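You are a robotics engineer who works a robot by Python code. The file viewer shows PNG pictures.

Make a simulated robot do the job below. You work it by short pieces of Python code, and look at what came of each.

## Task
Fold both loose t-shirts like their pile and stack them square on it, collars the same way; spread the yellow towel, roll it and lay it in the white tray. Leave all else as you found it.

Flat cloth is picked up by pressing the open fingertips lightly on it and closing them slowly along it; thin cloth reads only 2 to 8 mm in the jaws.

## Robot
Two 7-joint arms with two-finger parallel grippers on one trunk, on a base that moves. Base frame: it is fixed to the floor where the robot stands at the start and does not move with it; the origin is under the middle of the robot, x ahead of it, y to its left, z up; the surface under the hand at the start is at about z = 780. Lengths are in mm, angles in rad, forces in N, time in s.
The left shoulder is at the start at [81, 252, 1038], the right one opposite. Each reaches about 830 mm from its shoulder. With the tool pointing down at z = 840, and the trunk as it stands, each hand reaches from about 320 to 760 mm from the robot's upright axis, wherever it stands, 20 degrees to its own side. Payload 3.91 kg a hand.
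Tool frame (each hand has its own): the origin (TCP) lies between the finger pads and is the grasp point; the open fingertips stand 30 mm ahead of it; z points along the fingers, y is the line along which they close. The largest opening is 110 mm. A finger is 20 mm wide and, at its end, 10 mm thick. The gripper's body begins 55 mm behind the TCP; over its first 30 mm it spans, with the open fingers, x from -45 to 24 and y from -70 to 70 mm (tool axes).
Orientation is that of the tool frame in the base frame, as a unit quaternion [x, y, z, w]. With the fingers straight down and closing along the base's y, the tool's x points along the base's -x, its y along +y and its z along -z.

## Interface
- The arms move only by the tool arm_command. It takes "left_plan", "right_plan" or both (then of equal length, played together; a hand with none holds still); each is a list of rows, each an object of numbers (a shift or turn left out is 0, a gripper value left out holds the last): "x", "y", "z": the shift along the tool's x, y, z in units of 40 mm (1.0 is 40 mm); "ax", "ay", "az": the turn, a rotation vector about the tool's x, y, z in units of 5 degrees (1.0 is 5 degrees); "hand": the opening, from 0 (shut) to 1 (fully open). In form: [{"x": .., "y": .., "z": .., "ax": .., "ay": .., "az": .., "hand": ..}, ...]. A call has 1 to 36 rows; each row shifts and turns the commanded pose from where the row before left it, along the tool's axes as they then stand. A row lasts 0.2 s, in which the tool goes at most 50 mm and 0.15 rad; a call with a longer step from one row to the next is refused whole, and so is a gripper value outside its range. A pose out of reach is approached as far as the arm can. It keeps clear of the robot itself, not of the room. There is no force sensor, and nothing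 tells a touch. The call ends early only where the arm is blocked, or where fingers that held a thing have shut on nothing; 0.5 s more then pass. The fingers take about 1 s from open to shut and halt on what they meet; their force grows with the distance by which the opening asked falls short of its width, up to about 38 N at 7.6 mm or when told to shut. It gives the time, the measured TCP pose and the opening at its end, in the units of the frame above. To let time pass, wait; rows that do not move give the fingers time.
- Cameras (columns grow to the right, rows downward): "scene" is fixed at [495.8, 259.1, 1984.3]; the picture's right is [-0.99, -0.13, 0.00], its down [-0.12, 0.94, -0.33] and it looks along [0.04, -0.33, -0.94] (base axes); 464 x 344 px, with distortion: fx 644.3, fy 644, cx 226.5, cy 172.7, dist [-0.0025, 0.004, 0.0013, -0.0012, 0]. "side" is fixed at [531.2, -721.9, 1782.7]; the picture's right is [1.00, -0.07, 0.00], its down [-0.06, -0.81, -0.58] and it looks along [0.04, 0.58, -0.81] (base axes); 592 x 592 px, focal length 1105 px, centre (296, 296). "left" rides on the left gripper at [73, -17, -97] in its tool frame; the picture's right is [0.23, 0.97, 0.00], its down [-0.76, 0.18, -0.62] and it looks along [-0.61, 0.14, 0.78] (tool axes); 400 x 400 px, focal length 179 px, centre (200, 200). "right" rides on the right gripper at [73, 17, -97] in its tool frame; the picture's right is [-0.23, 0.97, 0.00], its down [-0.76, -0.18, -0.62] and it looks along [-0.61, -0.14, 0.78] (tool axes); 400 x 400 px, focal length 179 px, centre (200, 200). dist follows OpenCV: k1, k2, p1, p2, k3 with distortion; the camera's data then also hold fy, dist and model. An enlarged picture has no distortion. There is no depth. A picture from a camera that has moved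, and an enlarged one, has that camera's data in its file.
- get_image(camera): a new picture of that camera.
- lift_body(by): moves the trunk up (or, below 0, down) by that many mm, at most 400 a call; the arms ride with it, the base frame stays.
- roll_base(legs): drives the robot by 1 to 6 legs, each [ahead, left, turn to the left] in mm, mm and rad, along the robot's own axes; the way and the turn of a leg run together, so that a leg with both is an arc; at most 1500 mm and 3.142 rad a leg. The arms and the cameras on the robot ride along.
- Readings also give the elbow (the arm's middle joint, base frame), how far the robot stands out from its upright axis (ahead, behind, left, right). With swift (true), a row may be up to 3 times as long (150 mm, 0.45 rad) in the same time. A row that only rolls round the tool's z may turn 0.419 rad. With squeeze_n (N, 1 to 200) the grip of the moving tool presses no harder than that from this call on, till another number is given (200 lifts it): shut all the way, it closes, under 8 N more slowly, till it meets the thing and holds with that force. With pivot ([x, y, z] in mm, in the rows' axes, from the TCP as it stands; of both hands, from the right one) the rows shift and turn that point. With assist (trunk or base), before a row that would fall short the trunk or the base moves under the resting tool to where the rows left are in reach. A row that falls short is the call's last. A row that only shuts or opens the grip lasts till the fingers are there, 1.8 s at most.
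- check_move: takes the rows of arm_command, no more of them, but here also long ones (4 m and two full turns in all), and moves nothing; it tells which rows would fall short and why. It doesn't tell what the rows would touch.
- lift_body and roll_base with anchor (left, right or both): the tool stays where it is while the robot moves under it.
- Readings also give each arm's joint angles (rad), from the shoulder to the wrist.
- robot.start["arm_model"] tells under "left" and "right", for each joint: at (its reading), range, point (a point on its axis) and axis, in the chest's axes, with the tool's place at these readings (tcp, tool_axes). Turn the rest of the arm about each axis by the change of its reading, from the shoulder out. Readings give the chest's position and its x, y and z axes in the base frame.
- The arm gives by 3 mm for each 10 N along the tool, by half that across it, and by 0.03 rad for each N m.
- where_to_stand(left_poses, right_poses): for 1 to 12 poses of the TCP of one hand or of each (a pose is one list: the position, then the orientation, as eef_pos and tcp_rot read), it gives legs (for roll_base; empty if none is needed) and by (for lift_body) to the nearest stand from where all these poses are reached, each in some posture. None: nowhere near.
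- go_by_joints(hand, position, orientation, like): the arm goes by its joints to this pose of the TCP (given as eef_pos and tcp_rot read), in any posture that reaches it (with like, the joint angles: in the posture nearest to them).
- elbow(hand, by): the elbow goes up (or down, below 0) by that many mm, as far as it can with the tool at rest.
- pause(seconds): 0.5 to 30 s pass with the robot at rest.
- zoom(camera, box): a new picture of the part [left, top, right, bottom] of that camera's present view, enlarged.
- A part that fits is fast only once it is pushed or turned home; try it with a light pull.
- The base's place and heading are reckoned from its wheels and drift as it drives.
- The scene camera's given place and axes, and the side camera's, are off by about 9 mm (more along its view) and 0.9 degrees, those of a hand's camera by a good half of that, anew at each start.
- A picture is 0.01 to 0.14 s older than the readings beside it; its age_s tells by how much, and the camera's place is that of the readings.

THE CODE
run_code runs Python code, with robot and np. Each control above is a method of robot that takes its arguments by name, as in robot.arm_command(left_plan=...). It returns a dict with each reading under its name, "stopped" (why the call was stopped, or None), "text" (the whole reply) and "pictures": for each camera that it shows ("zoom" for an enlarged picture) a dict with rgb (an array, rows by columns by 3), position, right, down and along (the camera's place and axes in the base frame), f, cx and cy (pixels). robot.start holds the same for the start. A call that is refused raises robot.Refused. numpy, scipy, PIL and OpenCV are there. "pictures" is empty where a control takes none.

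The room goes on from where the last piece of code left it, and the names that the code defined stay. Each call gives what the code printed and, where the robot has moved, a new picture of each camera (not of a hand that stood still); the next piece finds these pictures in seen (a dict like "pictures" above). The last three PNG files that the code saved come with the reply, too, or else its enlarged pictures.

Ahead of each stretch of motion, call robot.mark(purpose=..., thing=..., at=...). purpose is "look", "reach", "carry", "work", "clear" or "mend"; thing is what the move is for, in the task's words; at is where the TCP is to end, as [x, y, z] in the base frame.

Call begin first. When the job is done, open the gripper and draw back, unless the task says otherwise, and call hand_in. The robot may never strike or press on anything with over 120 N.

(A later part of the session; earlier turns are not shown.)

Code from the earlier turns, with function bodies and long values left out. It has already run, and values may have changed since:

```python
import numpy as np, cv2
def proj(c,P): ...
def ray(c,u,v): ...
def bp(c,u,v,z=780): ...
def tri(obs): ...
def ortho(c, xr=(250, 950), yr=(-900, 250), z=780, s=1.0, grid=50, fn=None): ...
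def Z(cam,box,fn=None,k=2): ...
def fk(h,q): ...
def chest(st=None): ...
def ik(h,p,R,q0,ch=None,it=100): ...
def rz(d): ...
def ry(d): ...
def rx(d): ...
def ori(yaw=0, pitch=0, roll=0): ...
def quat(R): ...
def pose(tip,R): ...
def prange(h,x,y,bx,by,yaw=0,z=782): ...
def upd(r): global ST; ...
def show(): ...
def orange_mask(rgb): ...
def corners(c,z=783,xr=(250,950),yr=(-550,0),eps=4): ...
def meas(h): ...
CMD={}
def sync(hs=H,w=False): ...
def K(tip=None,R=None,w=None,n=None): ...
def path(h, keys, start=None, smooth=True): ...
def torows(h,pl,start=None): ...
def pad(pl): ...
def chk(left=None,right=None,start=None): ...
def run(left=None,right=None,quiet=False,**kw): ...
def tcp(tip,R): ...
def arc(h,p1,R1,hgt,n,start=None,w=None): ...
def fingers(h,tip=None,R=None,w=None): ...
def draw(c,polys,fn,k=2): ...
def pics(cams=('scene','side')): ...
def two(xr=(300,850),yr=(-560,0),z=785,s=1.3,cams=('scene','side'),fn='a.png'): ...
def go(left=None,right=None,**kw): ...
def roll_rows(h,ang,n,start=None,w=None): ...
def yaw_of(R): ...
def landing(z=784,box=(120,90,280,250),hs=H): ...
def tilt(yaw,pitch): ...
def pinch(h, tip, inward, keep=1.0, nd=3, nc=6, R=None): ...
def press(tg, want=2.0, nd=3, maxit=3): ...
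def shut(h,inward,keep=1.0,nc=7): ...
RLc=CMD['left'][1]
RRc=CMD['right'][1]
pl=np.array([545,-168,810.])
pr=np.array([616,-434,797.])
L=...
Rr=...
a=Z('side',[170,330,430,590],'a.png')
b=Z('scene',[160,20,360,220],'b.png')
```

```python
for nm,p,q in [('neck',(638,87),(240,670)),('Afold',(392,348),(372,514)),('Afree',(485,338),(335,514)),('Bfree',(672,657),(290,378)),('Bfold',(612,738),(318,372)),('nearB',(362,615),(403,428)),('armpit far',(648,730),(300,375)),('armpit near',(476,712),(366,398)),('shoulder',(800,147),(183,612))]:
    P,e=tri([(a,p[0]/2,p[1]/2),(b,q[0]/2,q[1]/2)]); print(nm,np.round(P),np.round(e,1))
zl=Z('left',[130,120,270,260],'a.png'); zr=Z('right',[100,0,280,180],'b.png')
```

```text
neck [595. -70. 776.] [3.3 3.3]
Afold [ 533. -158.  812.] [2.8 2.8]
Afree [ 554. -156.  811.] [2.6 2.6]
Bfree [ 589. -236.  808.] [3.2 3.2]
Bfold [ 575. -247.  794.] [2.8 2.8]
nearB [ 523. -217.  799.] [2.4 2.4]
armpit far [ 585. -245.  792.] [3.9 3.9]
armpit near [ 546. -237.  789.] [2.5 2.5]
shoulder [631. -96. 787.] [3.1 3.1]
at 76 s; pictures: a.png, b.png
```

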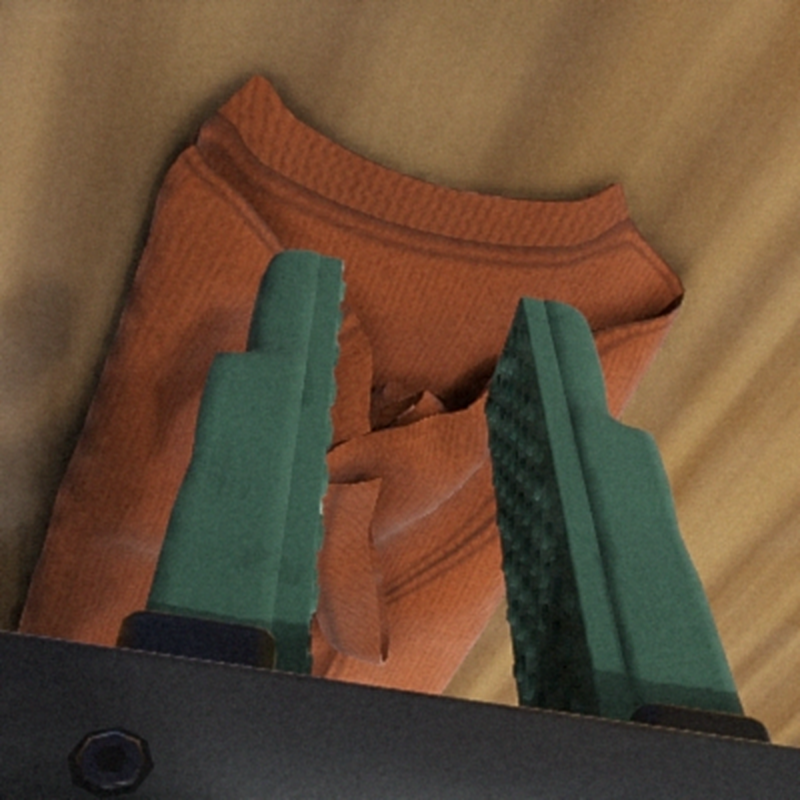

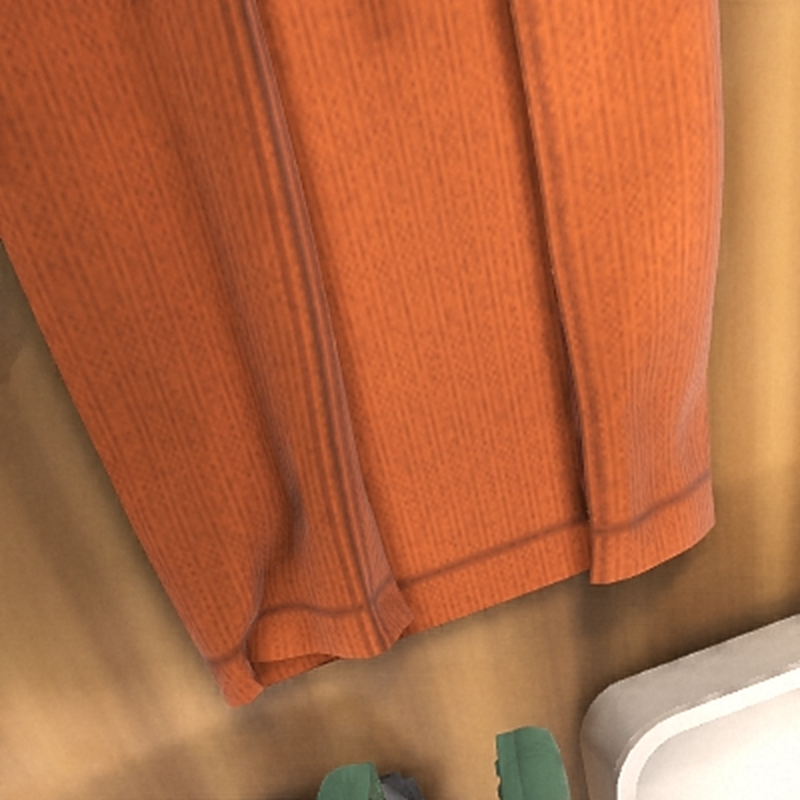

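```python
L=path('left',[K([500,110,960],ori(-70,0),60,n=9)])
Rr=path('right',[K([550,-230,880],ori(-150,0),33,n=9),K([555,-110,835],ori(-180,0),n=5),K([555,-101,792],n=3)])
robot.mark(purpose='reach',thing='orange t-shirt',at=tcp(*Rr[-1][:2]))
r=go(L,Rr); landing(z=779,hs=['right'])
```

```text
Traceback (most recent call last):
  File "code35", line 5, in <module>
    r=go(L,Rr); landing(z=779,hs=['right'])
  File "code21", line 15, in go
    if 'every row is in reach' not in t: raise RuntimeError('not run: '+t)
                                         ^^^^^^^^^^^^^^^^^^^^^^^^^^^^^^^^^
RuntimeError: not run: right hand would fall short: row 12, 13, 14 (row 12: the arm would meet the robot's body; short by 6.0 mm and 0.017 rad; no clear posture reaches the last pose from here; it does with the base 71.0 mm ahead and 71.0 to the left; it does with the tool turned by [0.262, 0.0, 0.0] rad about the base axes; with assist the robot looks for a place from which the rows are in reach)
at 76 s; pictures: scene, side
```

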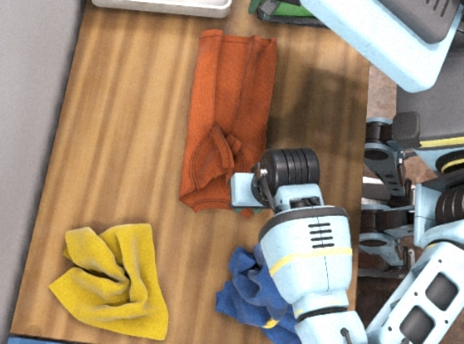

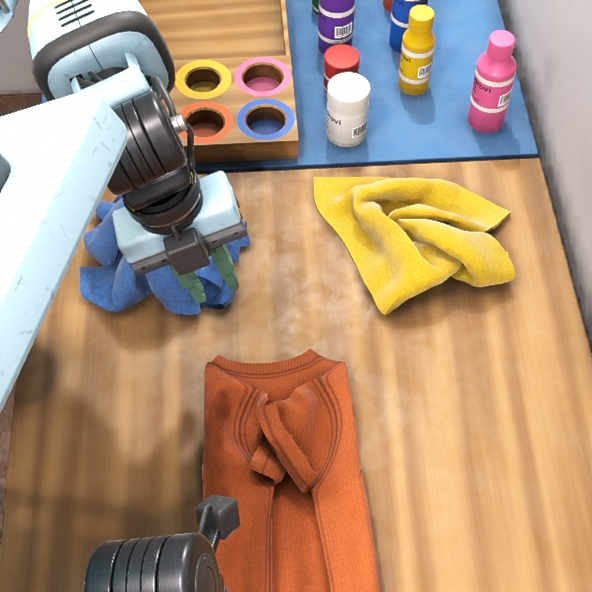

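```python
robot.mark(purpose='reach',thing='orange t-shirt',at=[555,-101,822])
r=upd(robot.roll_base(legs=[[-50,125,0]])); show(); sync()
L=path('left',[K([450,170,960],ori(-70,0),60,n=7)])
Rr=path('right',[K([540,-190,875],ori(-145,0),33,n=8),K([555,-110,835],ori(-180,0),n=5),K([555,-101,792],n=3)])
r=go(L,Rr); landing(z=779,hs=['right'])
```

```text
left tip [451.   60.1 889.7] z [ 0.26 -0.   -0.97] y [0.95 0.18 0.25] w 24.4 q [ 2.6   1.04 -1.83  2.36  1.57 -1.43 -0.09]
right tip [ 473.4 -328.9  889.3] z [ 0.26  0.   -0.97] y [0.97 0.   0.26] w 21.8 q [ 2.63  0.72 -1.87  2.24 -1.55  1.35 -0.08]
t 82.1 base [22.2, -181.5, 0.006] chest [85.4, -178.9, 1049.5] stopped None
left tip [449.5 170.5 959.7] err [-0.5  0.5 -0.3] rot err 0.3 w 60.3 q [ 2.66  1.2  -1.71  2.03  1.88 -1.78 -0.38]
right tip [ 554.9 -100.8  791.7] err [-0.1  0.2 -0.3] rot err 0.5 w 31.8 q [ 2.34 -0.08 -1.93  1.22 -1.25  1.29  1.22]
t 86.1 chest [85.4, -178.5, 1049.4]
at 87 s; pictures: scene, right, left, side, b.png
```

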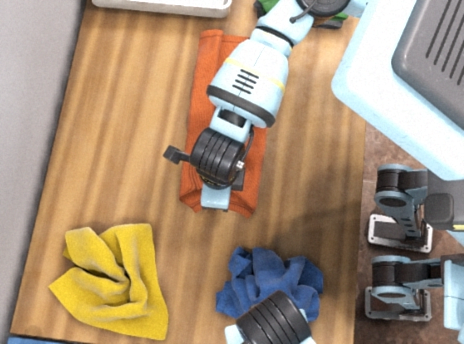

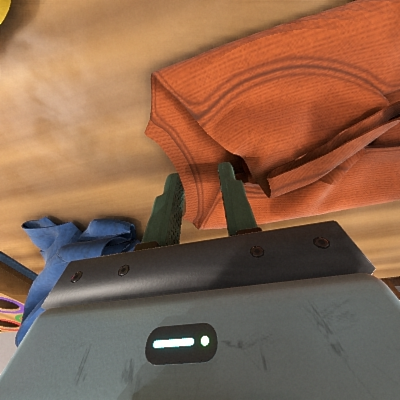

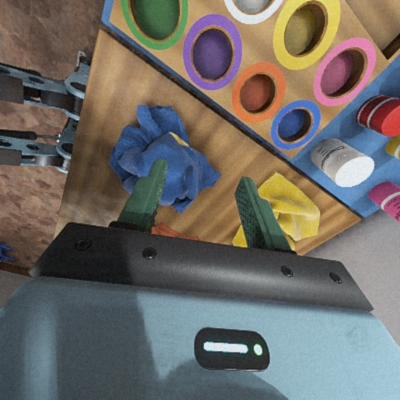

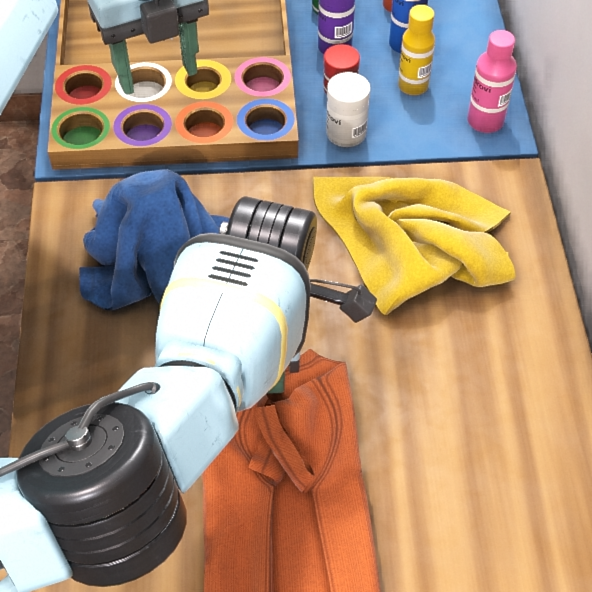

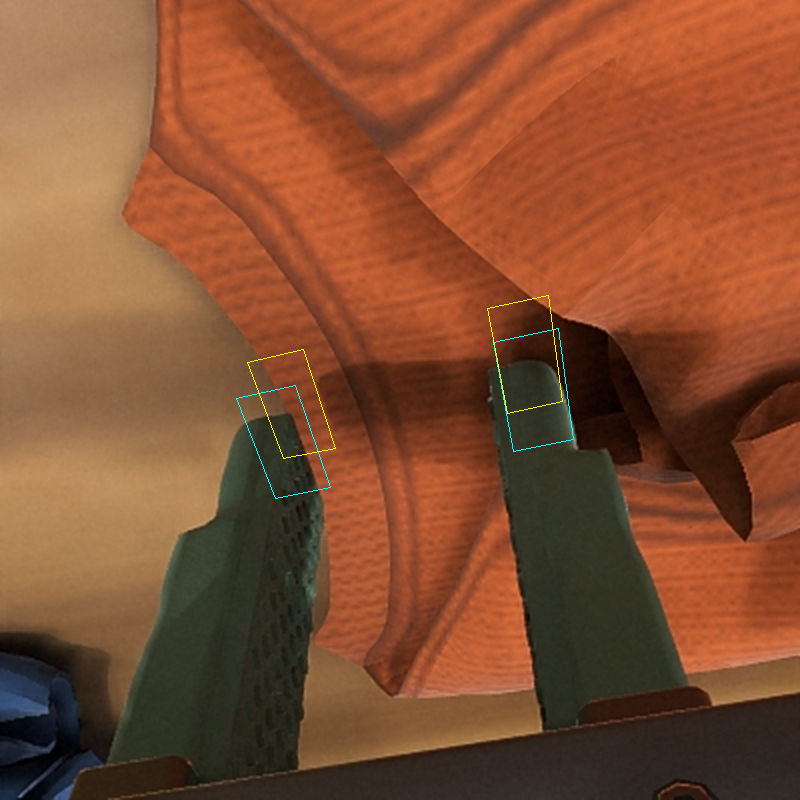

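```python
robot.mark(purpose='work',thing='orange t-shirt',at=[555,-113,806])
press({'right':[555,-101,775.5]})
r=go(None,shut('right',[0,-1]))
b=Z('right',[100,70,300,270],'b.png')
```

```text
held back {'right': np.float64(1.7)} {'right': np.float64(777.2)}
right tip [ 554.9 -114.6  777.2] err [-0.1  0.9  1.7] rot err 0.3 w 2.2 q [ 2.33 -0.06 -1.97  1.25 -1.26  1.25  1.23]
t 90.6 chest [84.7, -178.5, 1050.7]
at 91 s; pictures: scene, right, side, b.png
```

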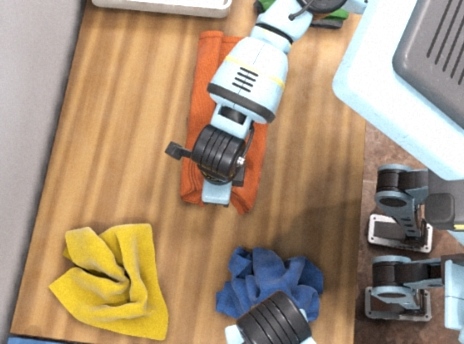

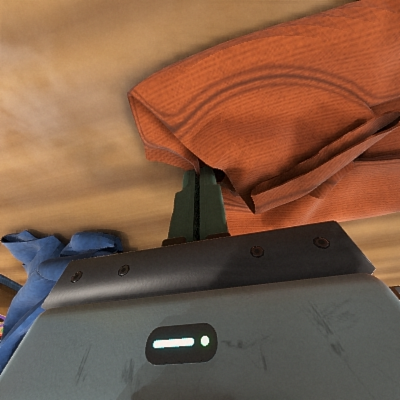

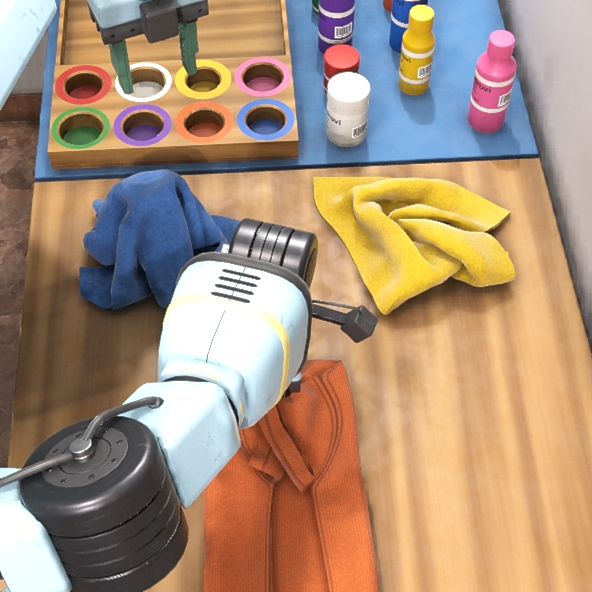

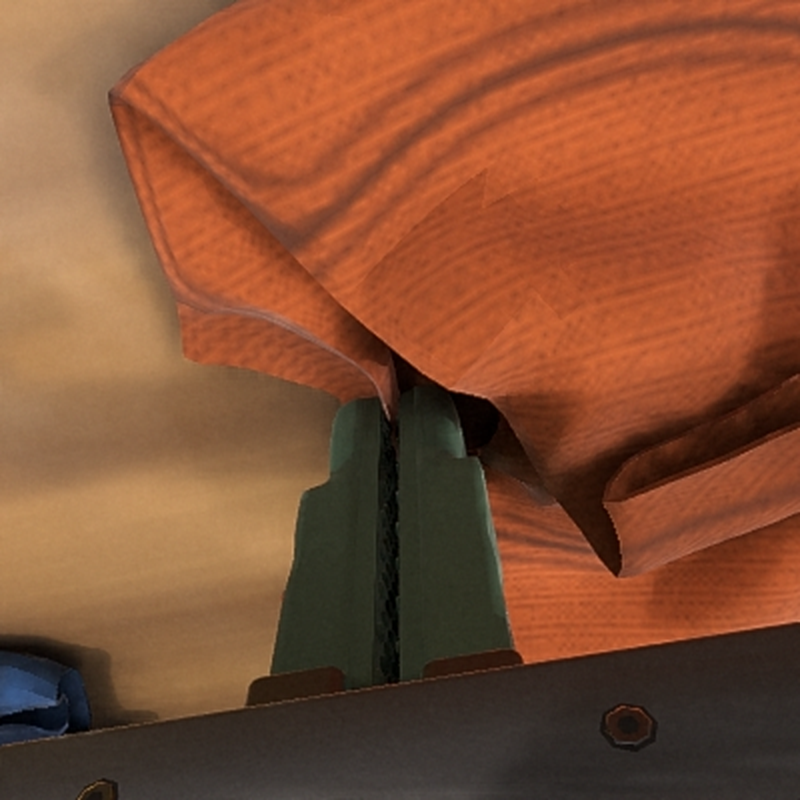

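```python
A=arc('right',[558,-398,826],rx(40)@ori(-180,0),118,22)
robot.mark(purpose='work',thing='orange t-shirt',at=tcp(*A[-1][:2]))
r=go(None,A[:15])
a=Z('scene',[160,0,340,180],'a.png');b=Z('right',[0,0,400,400],'b.png')
```

```text
right tip [ 557.5 -320.6  905.9] err [ 0.3  0.  -0.2] rot err 0.2 w 2.2 q [ 2.42  0.81 -1.74  1.74 -1.09  1.19  0.86]
t 94.1 chest [85.2, -178.7, 1049.8]
at 95 s; pictures: scene, right, side, a.png, b.png
```

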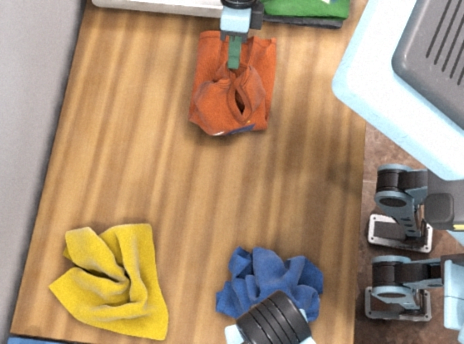

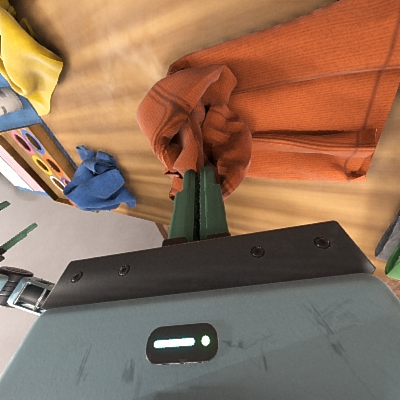

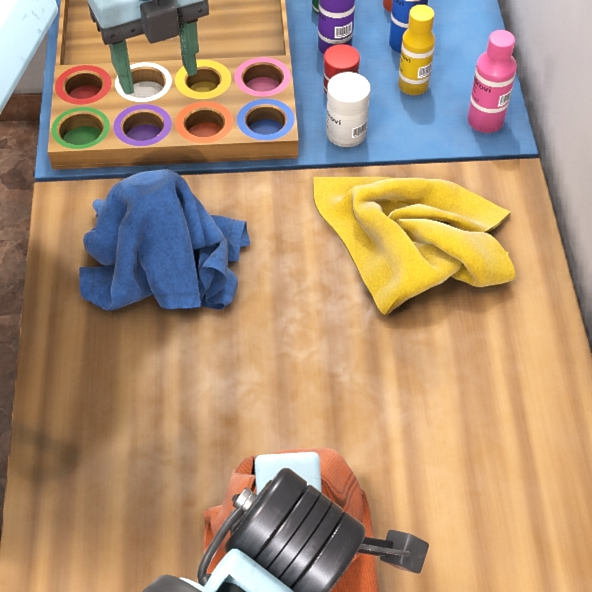

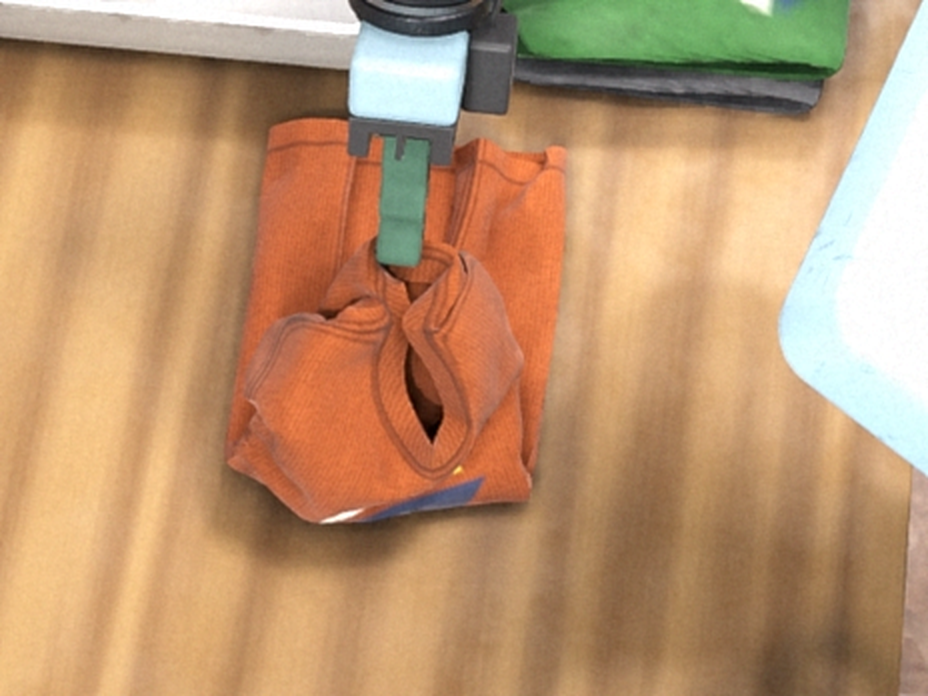

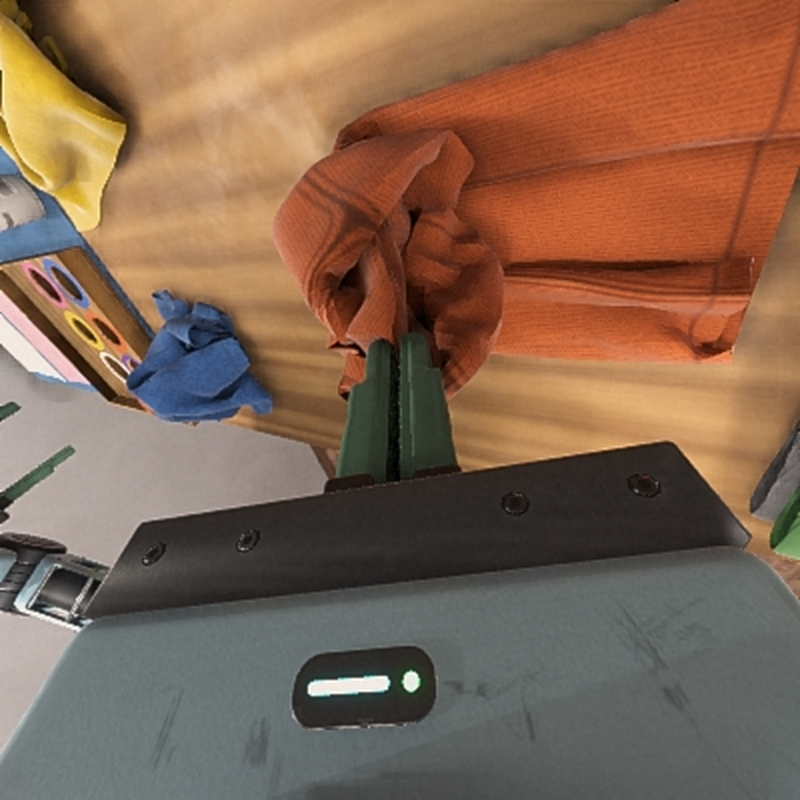

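```python
B=A[:14][::-1]
B=[(p+np.array([0,12*(i+1)/14,0]),R,w) for i,(p,R,w) in enumerate(B)]
B+=path('right',[K([555,-100,783],ori(-180,0),n=2)],start=B[-1])
robot.mark(purpose='mend',thing='orange t-shirt',at=tcp(*B[-1][:2]))
r=go(None,B)
a=Z('scene',[160,100,300,240],'a.png');b=Z('right',[0,0,400,400],'b.png')
```

```text
right tip [554.5 -99.7 782.6] err [-0.5  0.3 -0.4] rot err 0.1 w 1.9 q [ 2.34 -0.1  -1.96  1.21 -1.25  1.27  1.23]
t 98.3 chest [85.3, -178.6, 1049.2]
at 98 s; pictures: scene, right, side, a.png, b.png
```

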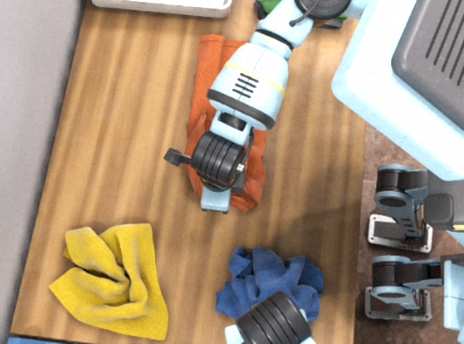

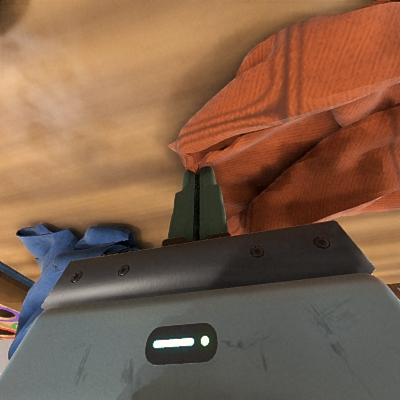

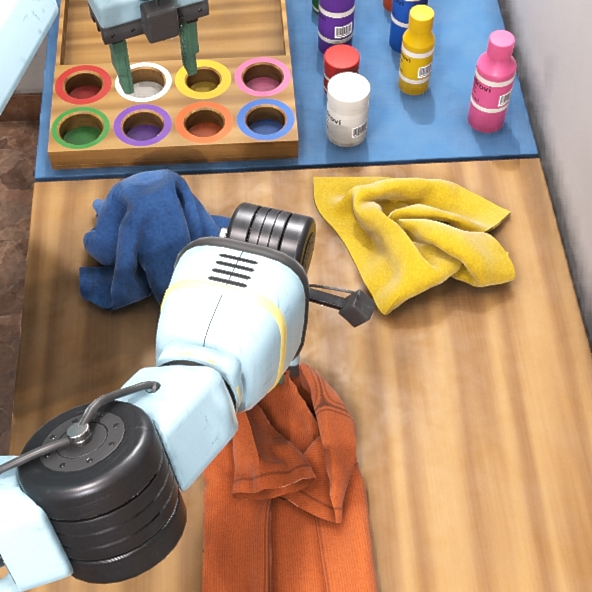

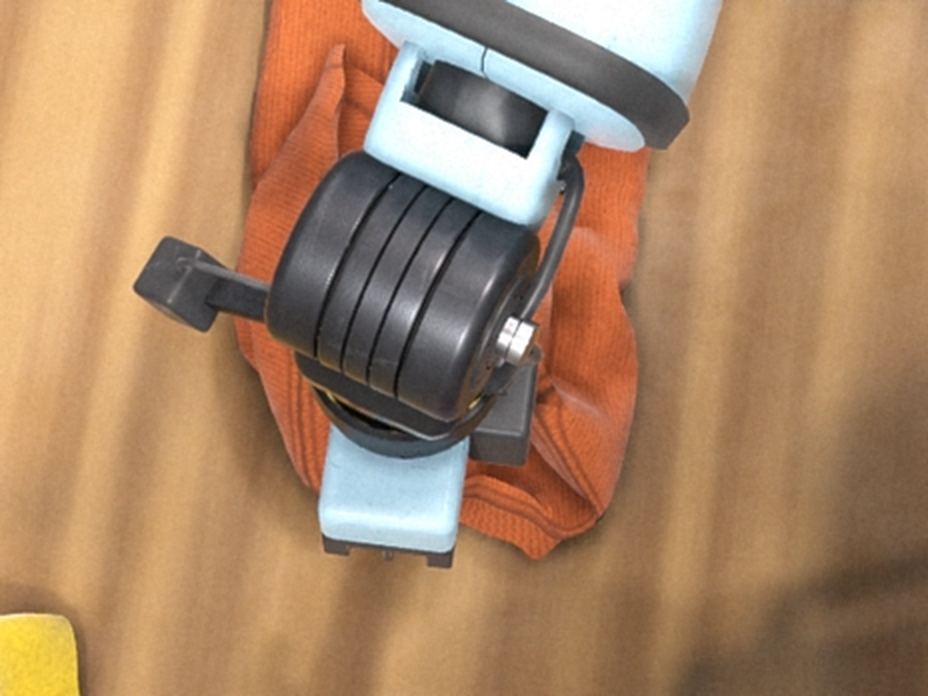

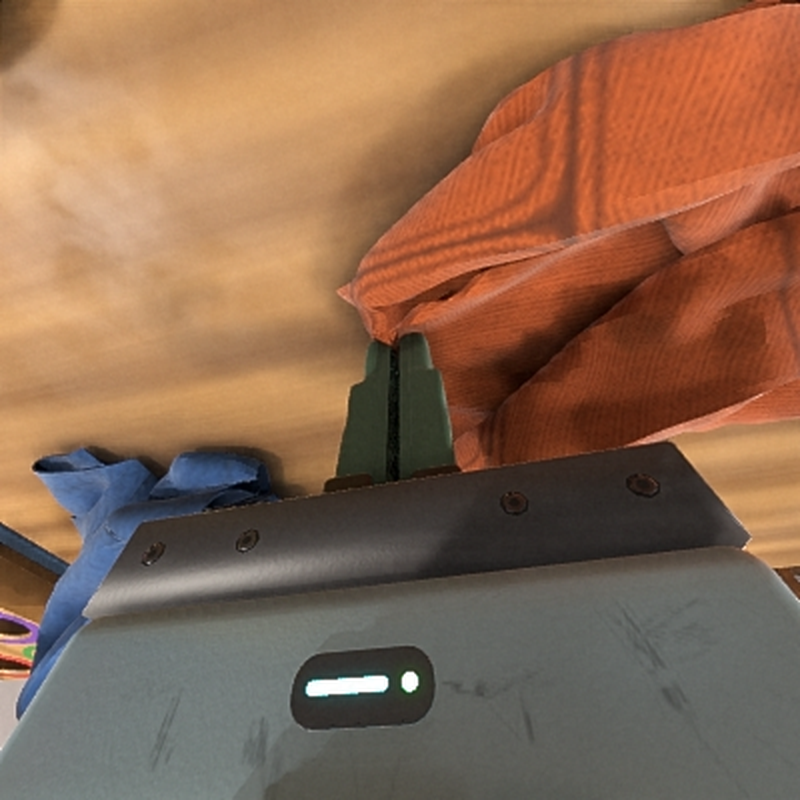

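```python
Rr=path('right',[K([555,-99,786],w=22,n=3),K([553,-99,825],n=3),K([420,-170,890],ori(-180,-20),34,n=7)],smooth=False)
robot.mark(purpose='clear',thing='orange t-shirt',at=tcp(*Rr[-1][:2]))
r=go(None,Rr)
a=Z('side',[170,330,430,590],'a.png');b=Z('scene',[160,20,360,220],'b.png');two(fn='c.png')
```

```text
right tip [ 420.4 -170.2  889.6] err [ 0.4 -0.2 -0.4] rot err 0.2 w 34.0 q [ 2.66  0.18 -1.79  2.14 -1.54  1.32  1.95]
t 101.3 chest [85.3, -178.4, 1049.5]
at 101 s; pictures: scene, right, side, a.png, b.png, c.png
```

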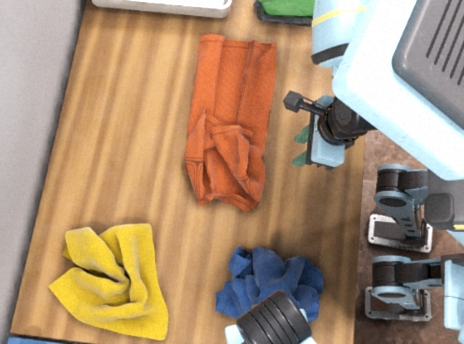

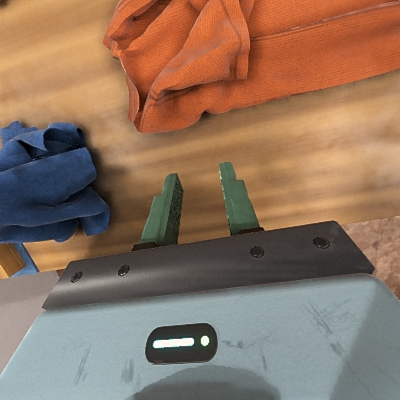

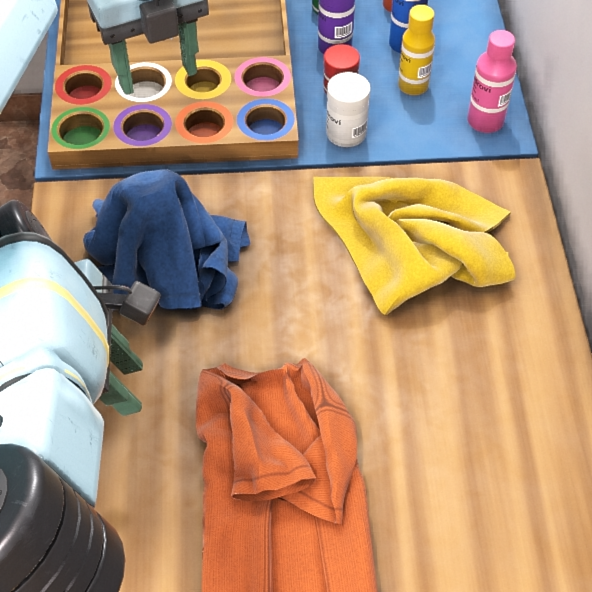

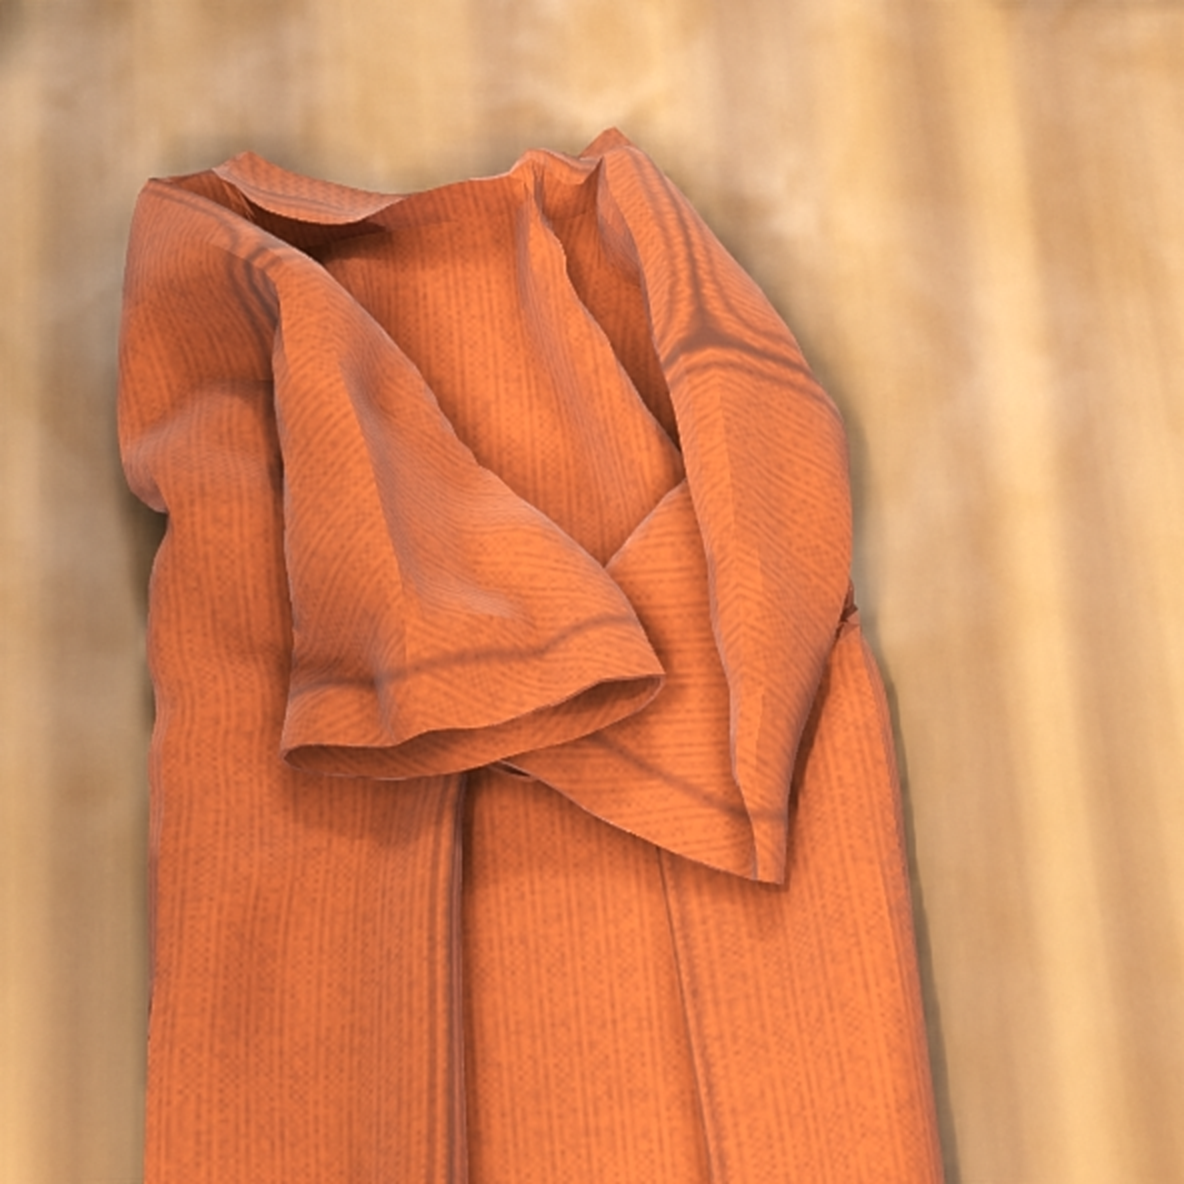

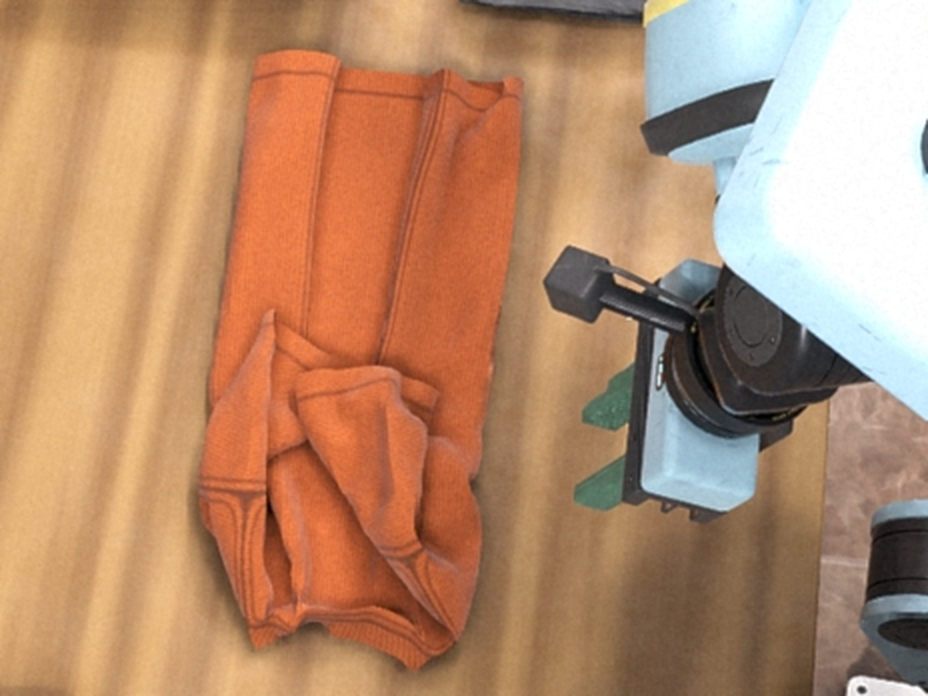

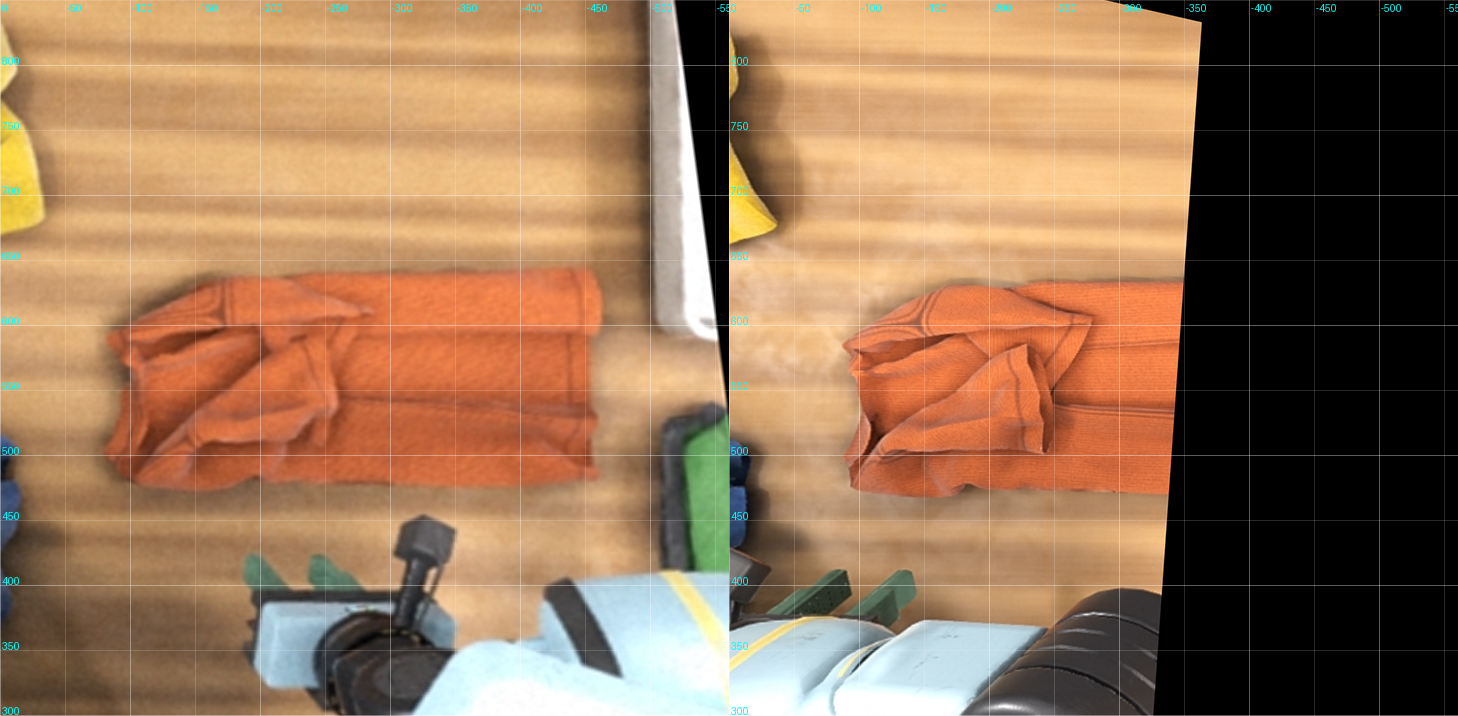

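```python
CAL={'side':np.array([5,6.5,0]),'scene':np.array([-1,2.,0])}
_Z=Z
def Z(cam,box,fn=None,k=2):
    c=_Z(cam,box,fn,k)
    if cam in CAL: c=dict(c); c['position']=c['position']+CAL[cam]
    return c
def pics(cams=('scene','side')):
    o={}
    for cam in cams:
        c=dict(robot.get_image(camera=cam)['pictures'][cam])
        if cam in CAL: c['position']=c['position']+CAL[cam]
        o[cam]=c
    return o
a=Z('side',[190,400,370,540],'a.png');b=Z('scene',[180,90,280,190],'b.png');c=Z('right',[90,0,270,140],'c.png')
print(a['rgb'].shape,b['rgb'].shape,c['rgb'].shape)
```

```text
(592, 592, 3) (348, 464, 3) (400, 400, 3)
at 101 s; pictures: a.png, b.png, c.png
```

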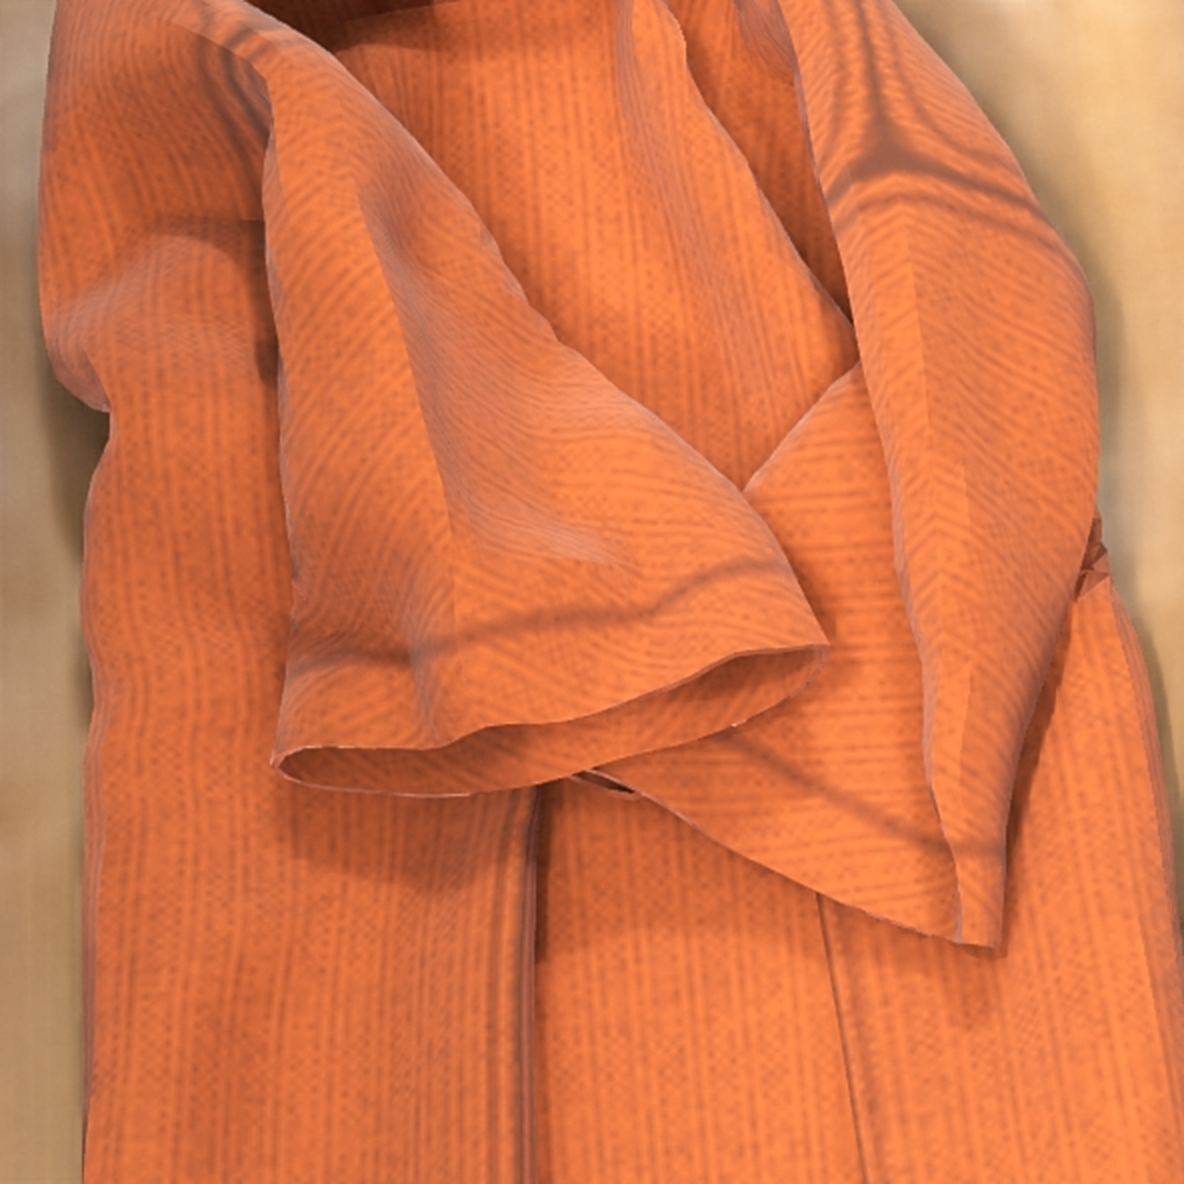

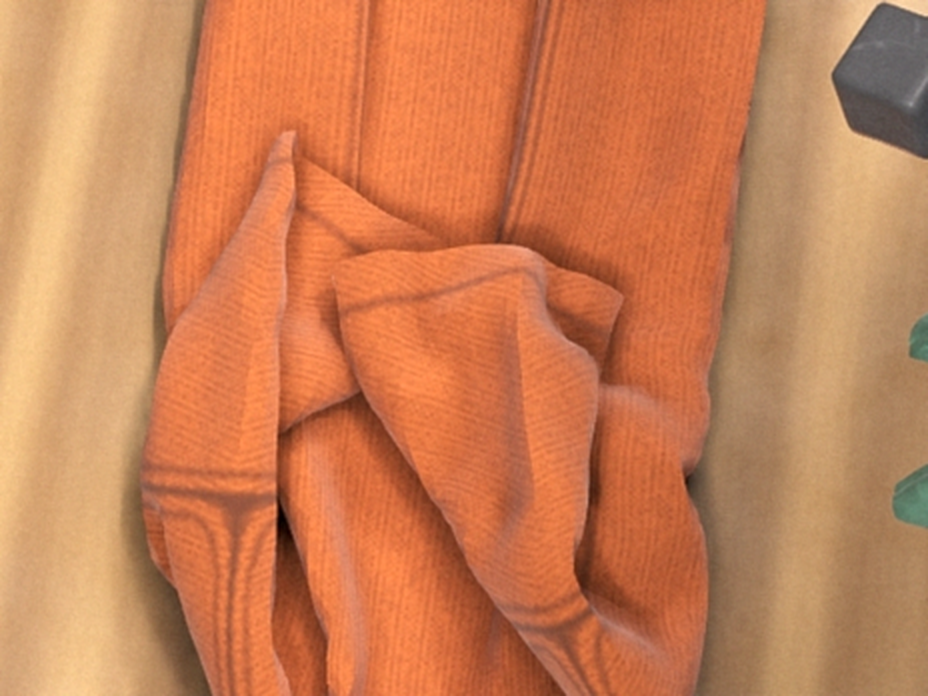

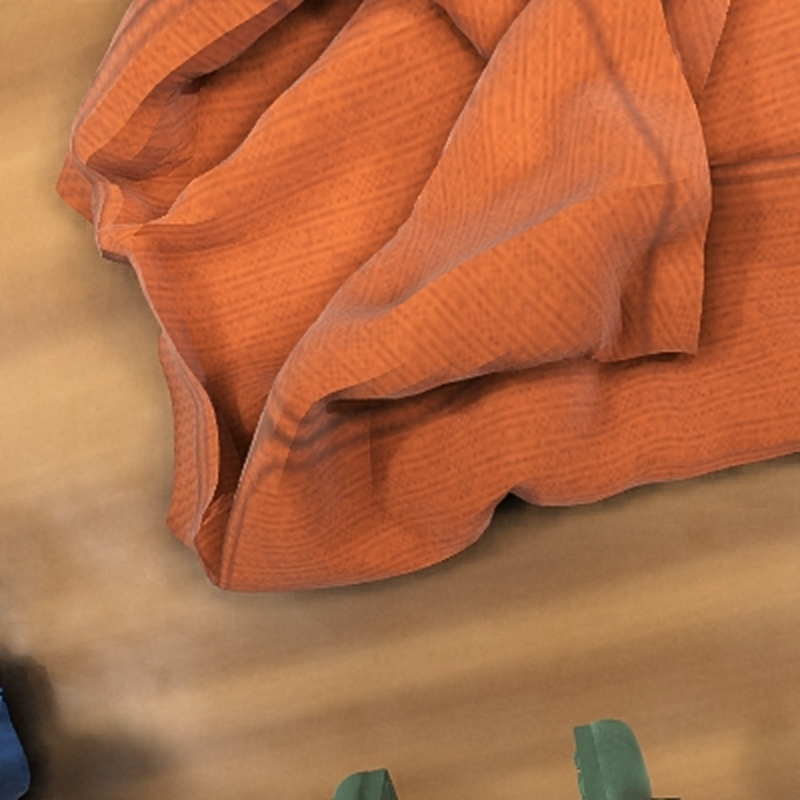

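```python
def T2(*obs,k=2):
    P,e=tri([(c,p[0]/k,p[1]/k) for c,p in obs]); return np.round(P),np.round(max(e),1)
print('far tip',T2((a,(980,945)),(b,(289,132))))
print('far ridge hemline',T2((a,(975,855)),(b,(284,162))))
print('far junction',T2((a,(885,160)),(b,(245,505))))
print('far inner hemline',T2((a,(945,835)),(b,(297,208))))
print('near A cuff',T2((a,(440,745)),(b,(525,248))))
print('near A hemline',T2((a,(435,640)),(b,(522,268)),(c,(668,185))))
print('near left corner',T2((a,(272,766)),(b,(622,297)),(c,(697,353))))
print('near right corner',T2((a,(828,646)),(b,(333,268))))
print('near ridge mid',T2((a,(360,200)),(b,(530,500))))
print('near junction',T2((a,(245,35)),(b,(555,628)),(c,(280,425))))
```

```text
far tip (array([ 608., -278.,  799.]), np.float64(0.3))
far ridge hemline (array([ 608., -267.,  804.]), np.float64(0.0))
far junction (array([ 604., -157.,  816.]), np.float64(0.4))
far inner hemline (array([ 604., -258.,  792.]), np.float64(0.7))
near A cuff (array([ 534., -246.,  810.]), np.float64(2.3))
near A hemline (array([ 532., -232.,  815.]), np.float64(6.4))
near left corner (array([ 504., -239.,  790.]), np.float64(6.0))
near right corner (array([ 589., -234.,  808.]), np.float64(0.1))
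near ridge mid (array([ 524., -164.,  827.]), np.float64(0.5))
near junction (array([ 508., -130.,  818.]), np.float64(6.2))
at 101 s; pictures: none, as the robot has not moved
```

```python
Rr=path('right',[K([515,-222,860],ori(-100,0),46,n=11),K([526,-226,826],ori(-90,0),n=3)])
robot.mark(purpose='reach',thing='orange t-shirt',at=tcp(*Rr[-1][:2]))
r=go(None,Rr); landing(z=795,hs=['right'],box=(100,70,300,270))
```

```text
right tip [ 525.7 -225.4  826. ] err [-0.3  0.6  0. ] rot err 0.1 w 46.6 q [ 2.36  0.34 -1.8   1.69 -1.4   1.39 -0.25]
t 104.5 chest [85.3, -178.4, 1049.4]
at 105 s; pictures: scene, right, side, b.png
```

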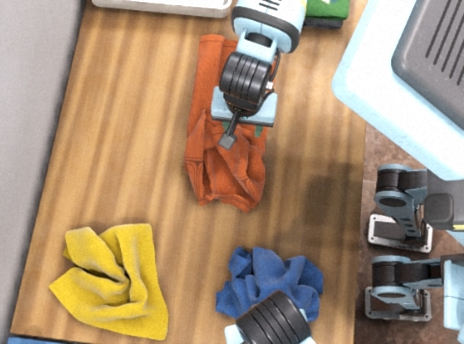

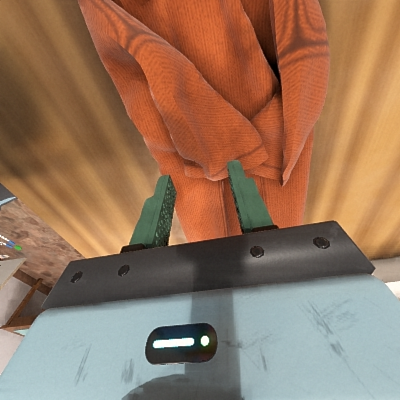

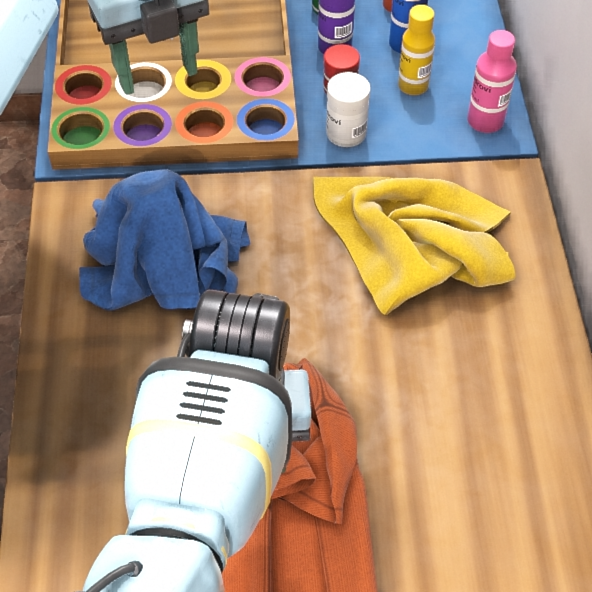

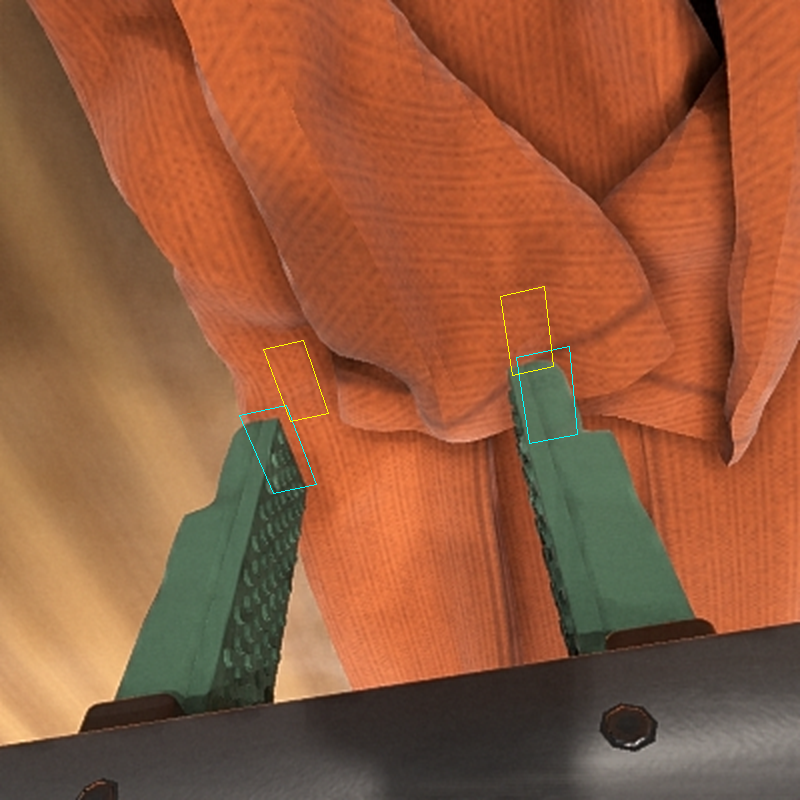

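```python
robot.mark(purpose='mend',thing='orange t-shirt',at=[530,-226,825])
Rr=path('right',[K([530,-226,795],w=42,n=3),K(w=0,n=6),K(n=1)],smooth=False)
r=go(None,Rr); b=Z('right',[100,70,300,270],'b.png')
```

```text
right tip [ 529.9 -225.4  795.2] err [-0.1  0.6  0.2] rot err 0.1 w 3.0 q [ 2.31  0.33 -1.83  1.67 -1.44  1.35 -0.25]
t 108.2 chest [85.2, -178.4, 1049.4]
at 108 s; pictures: scene, right, side, b.png
```

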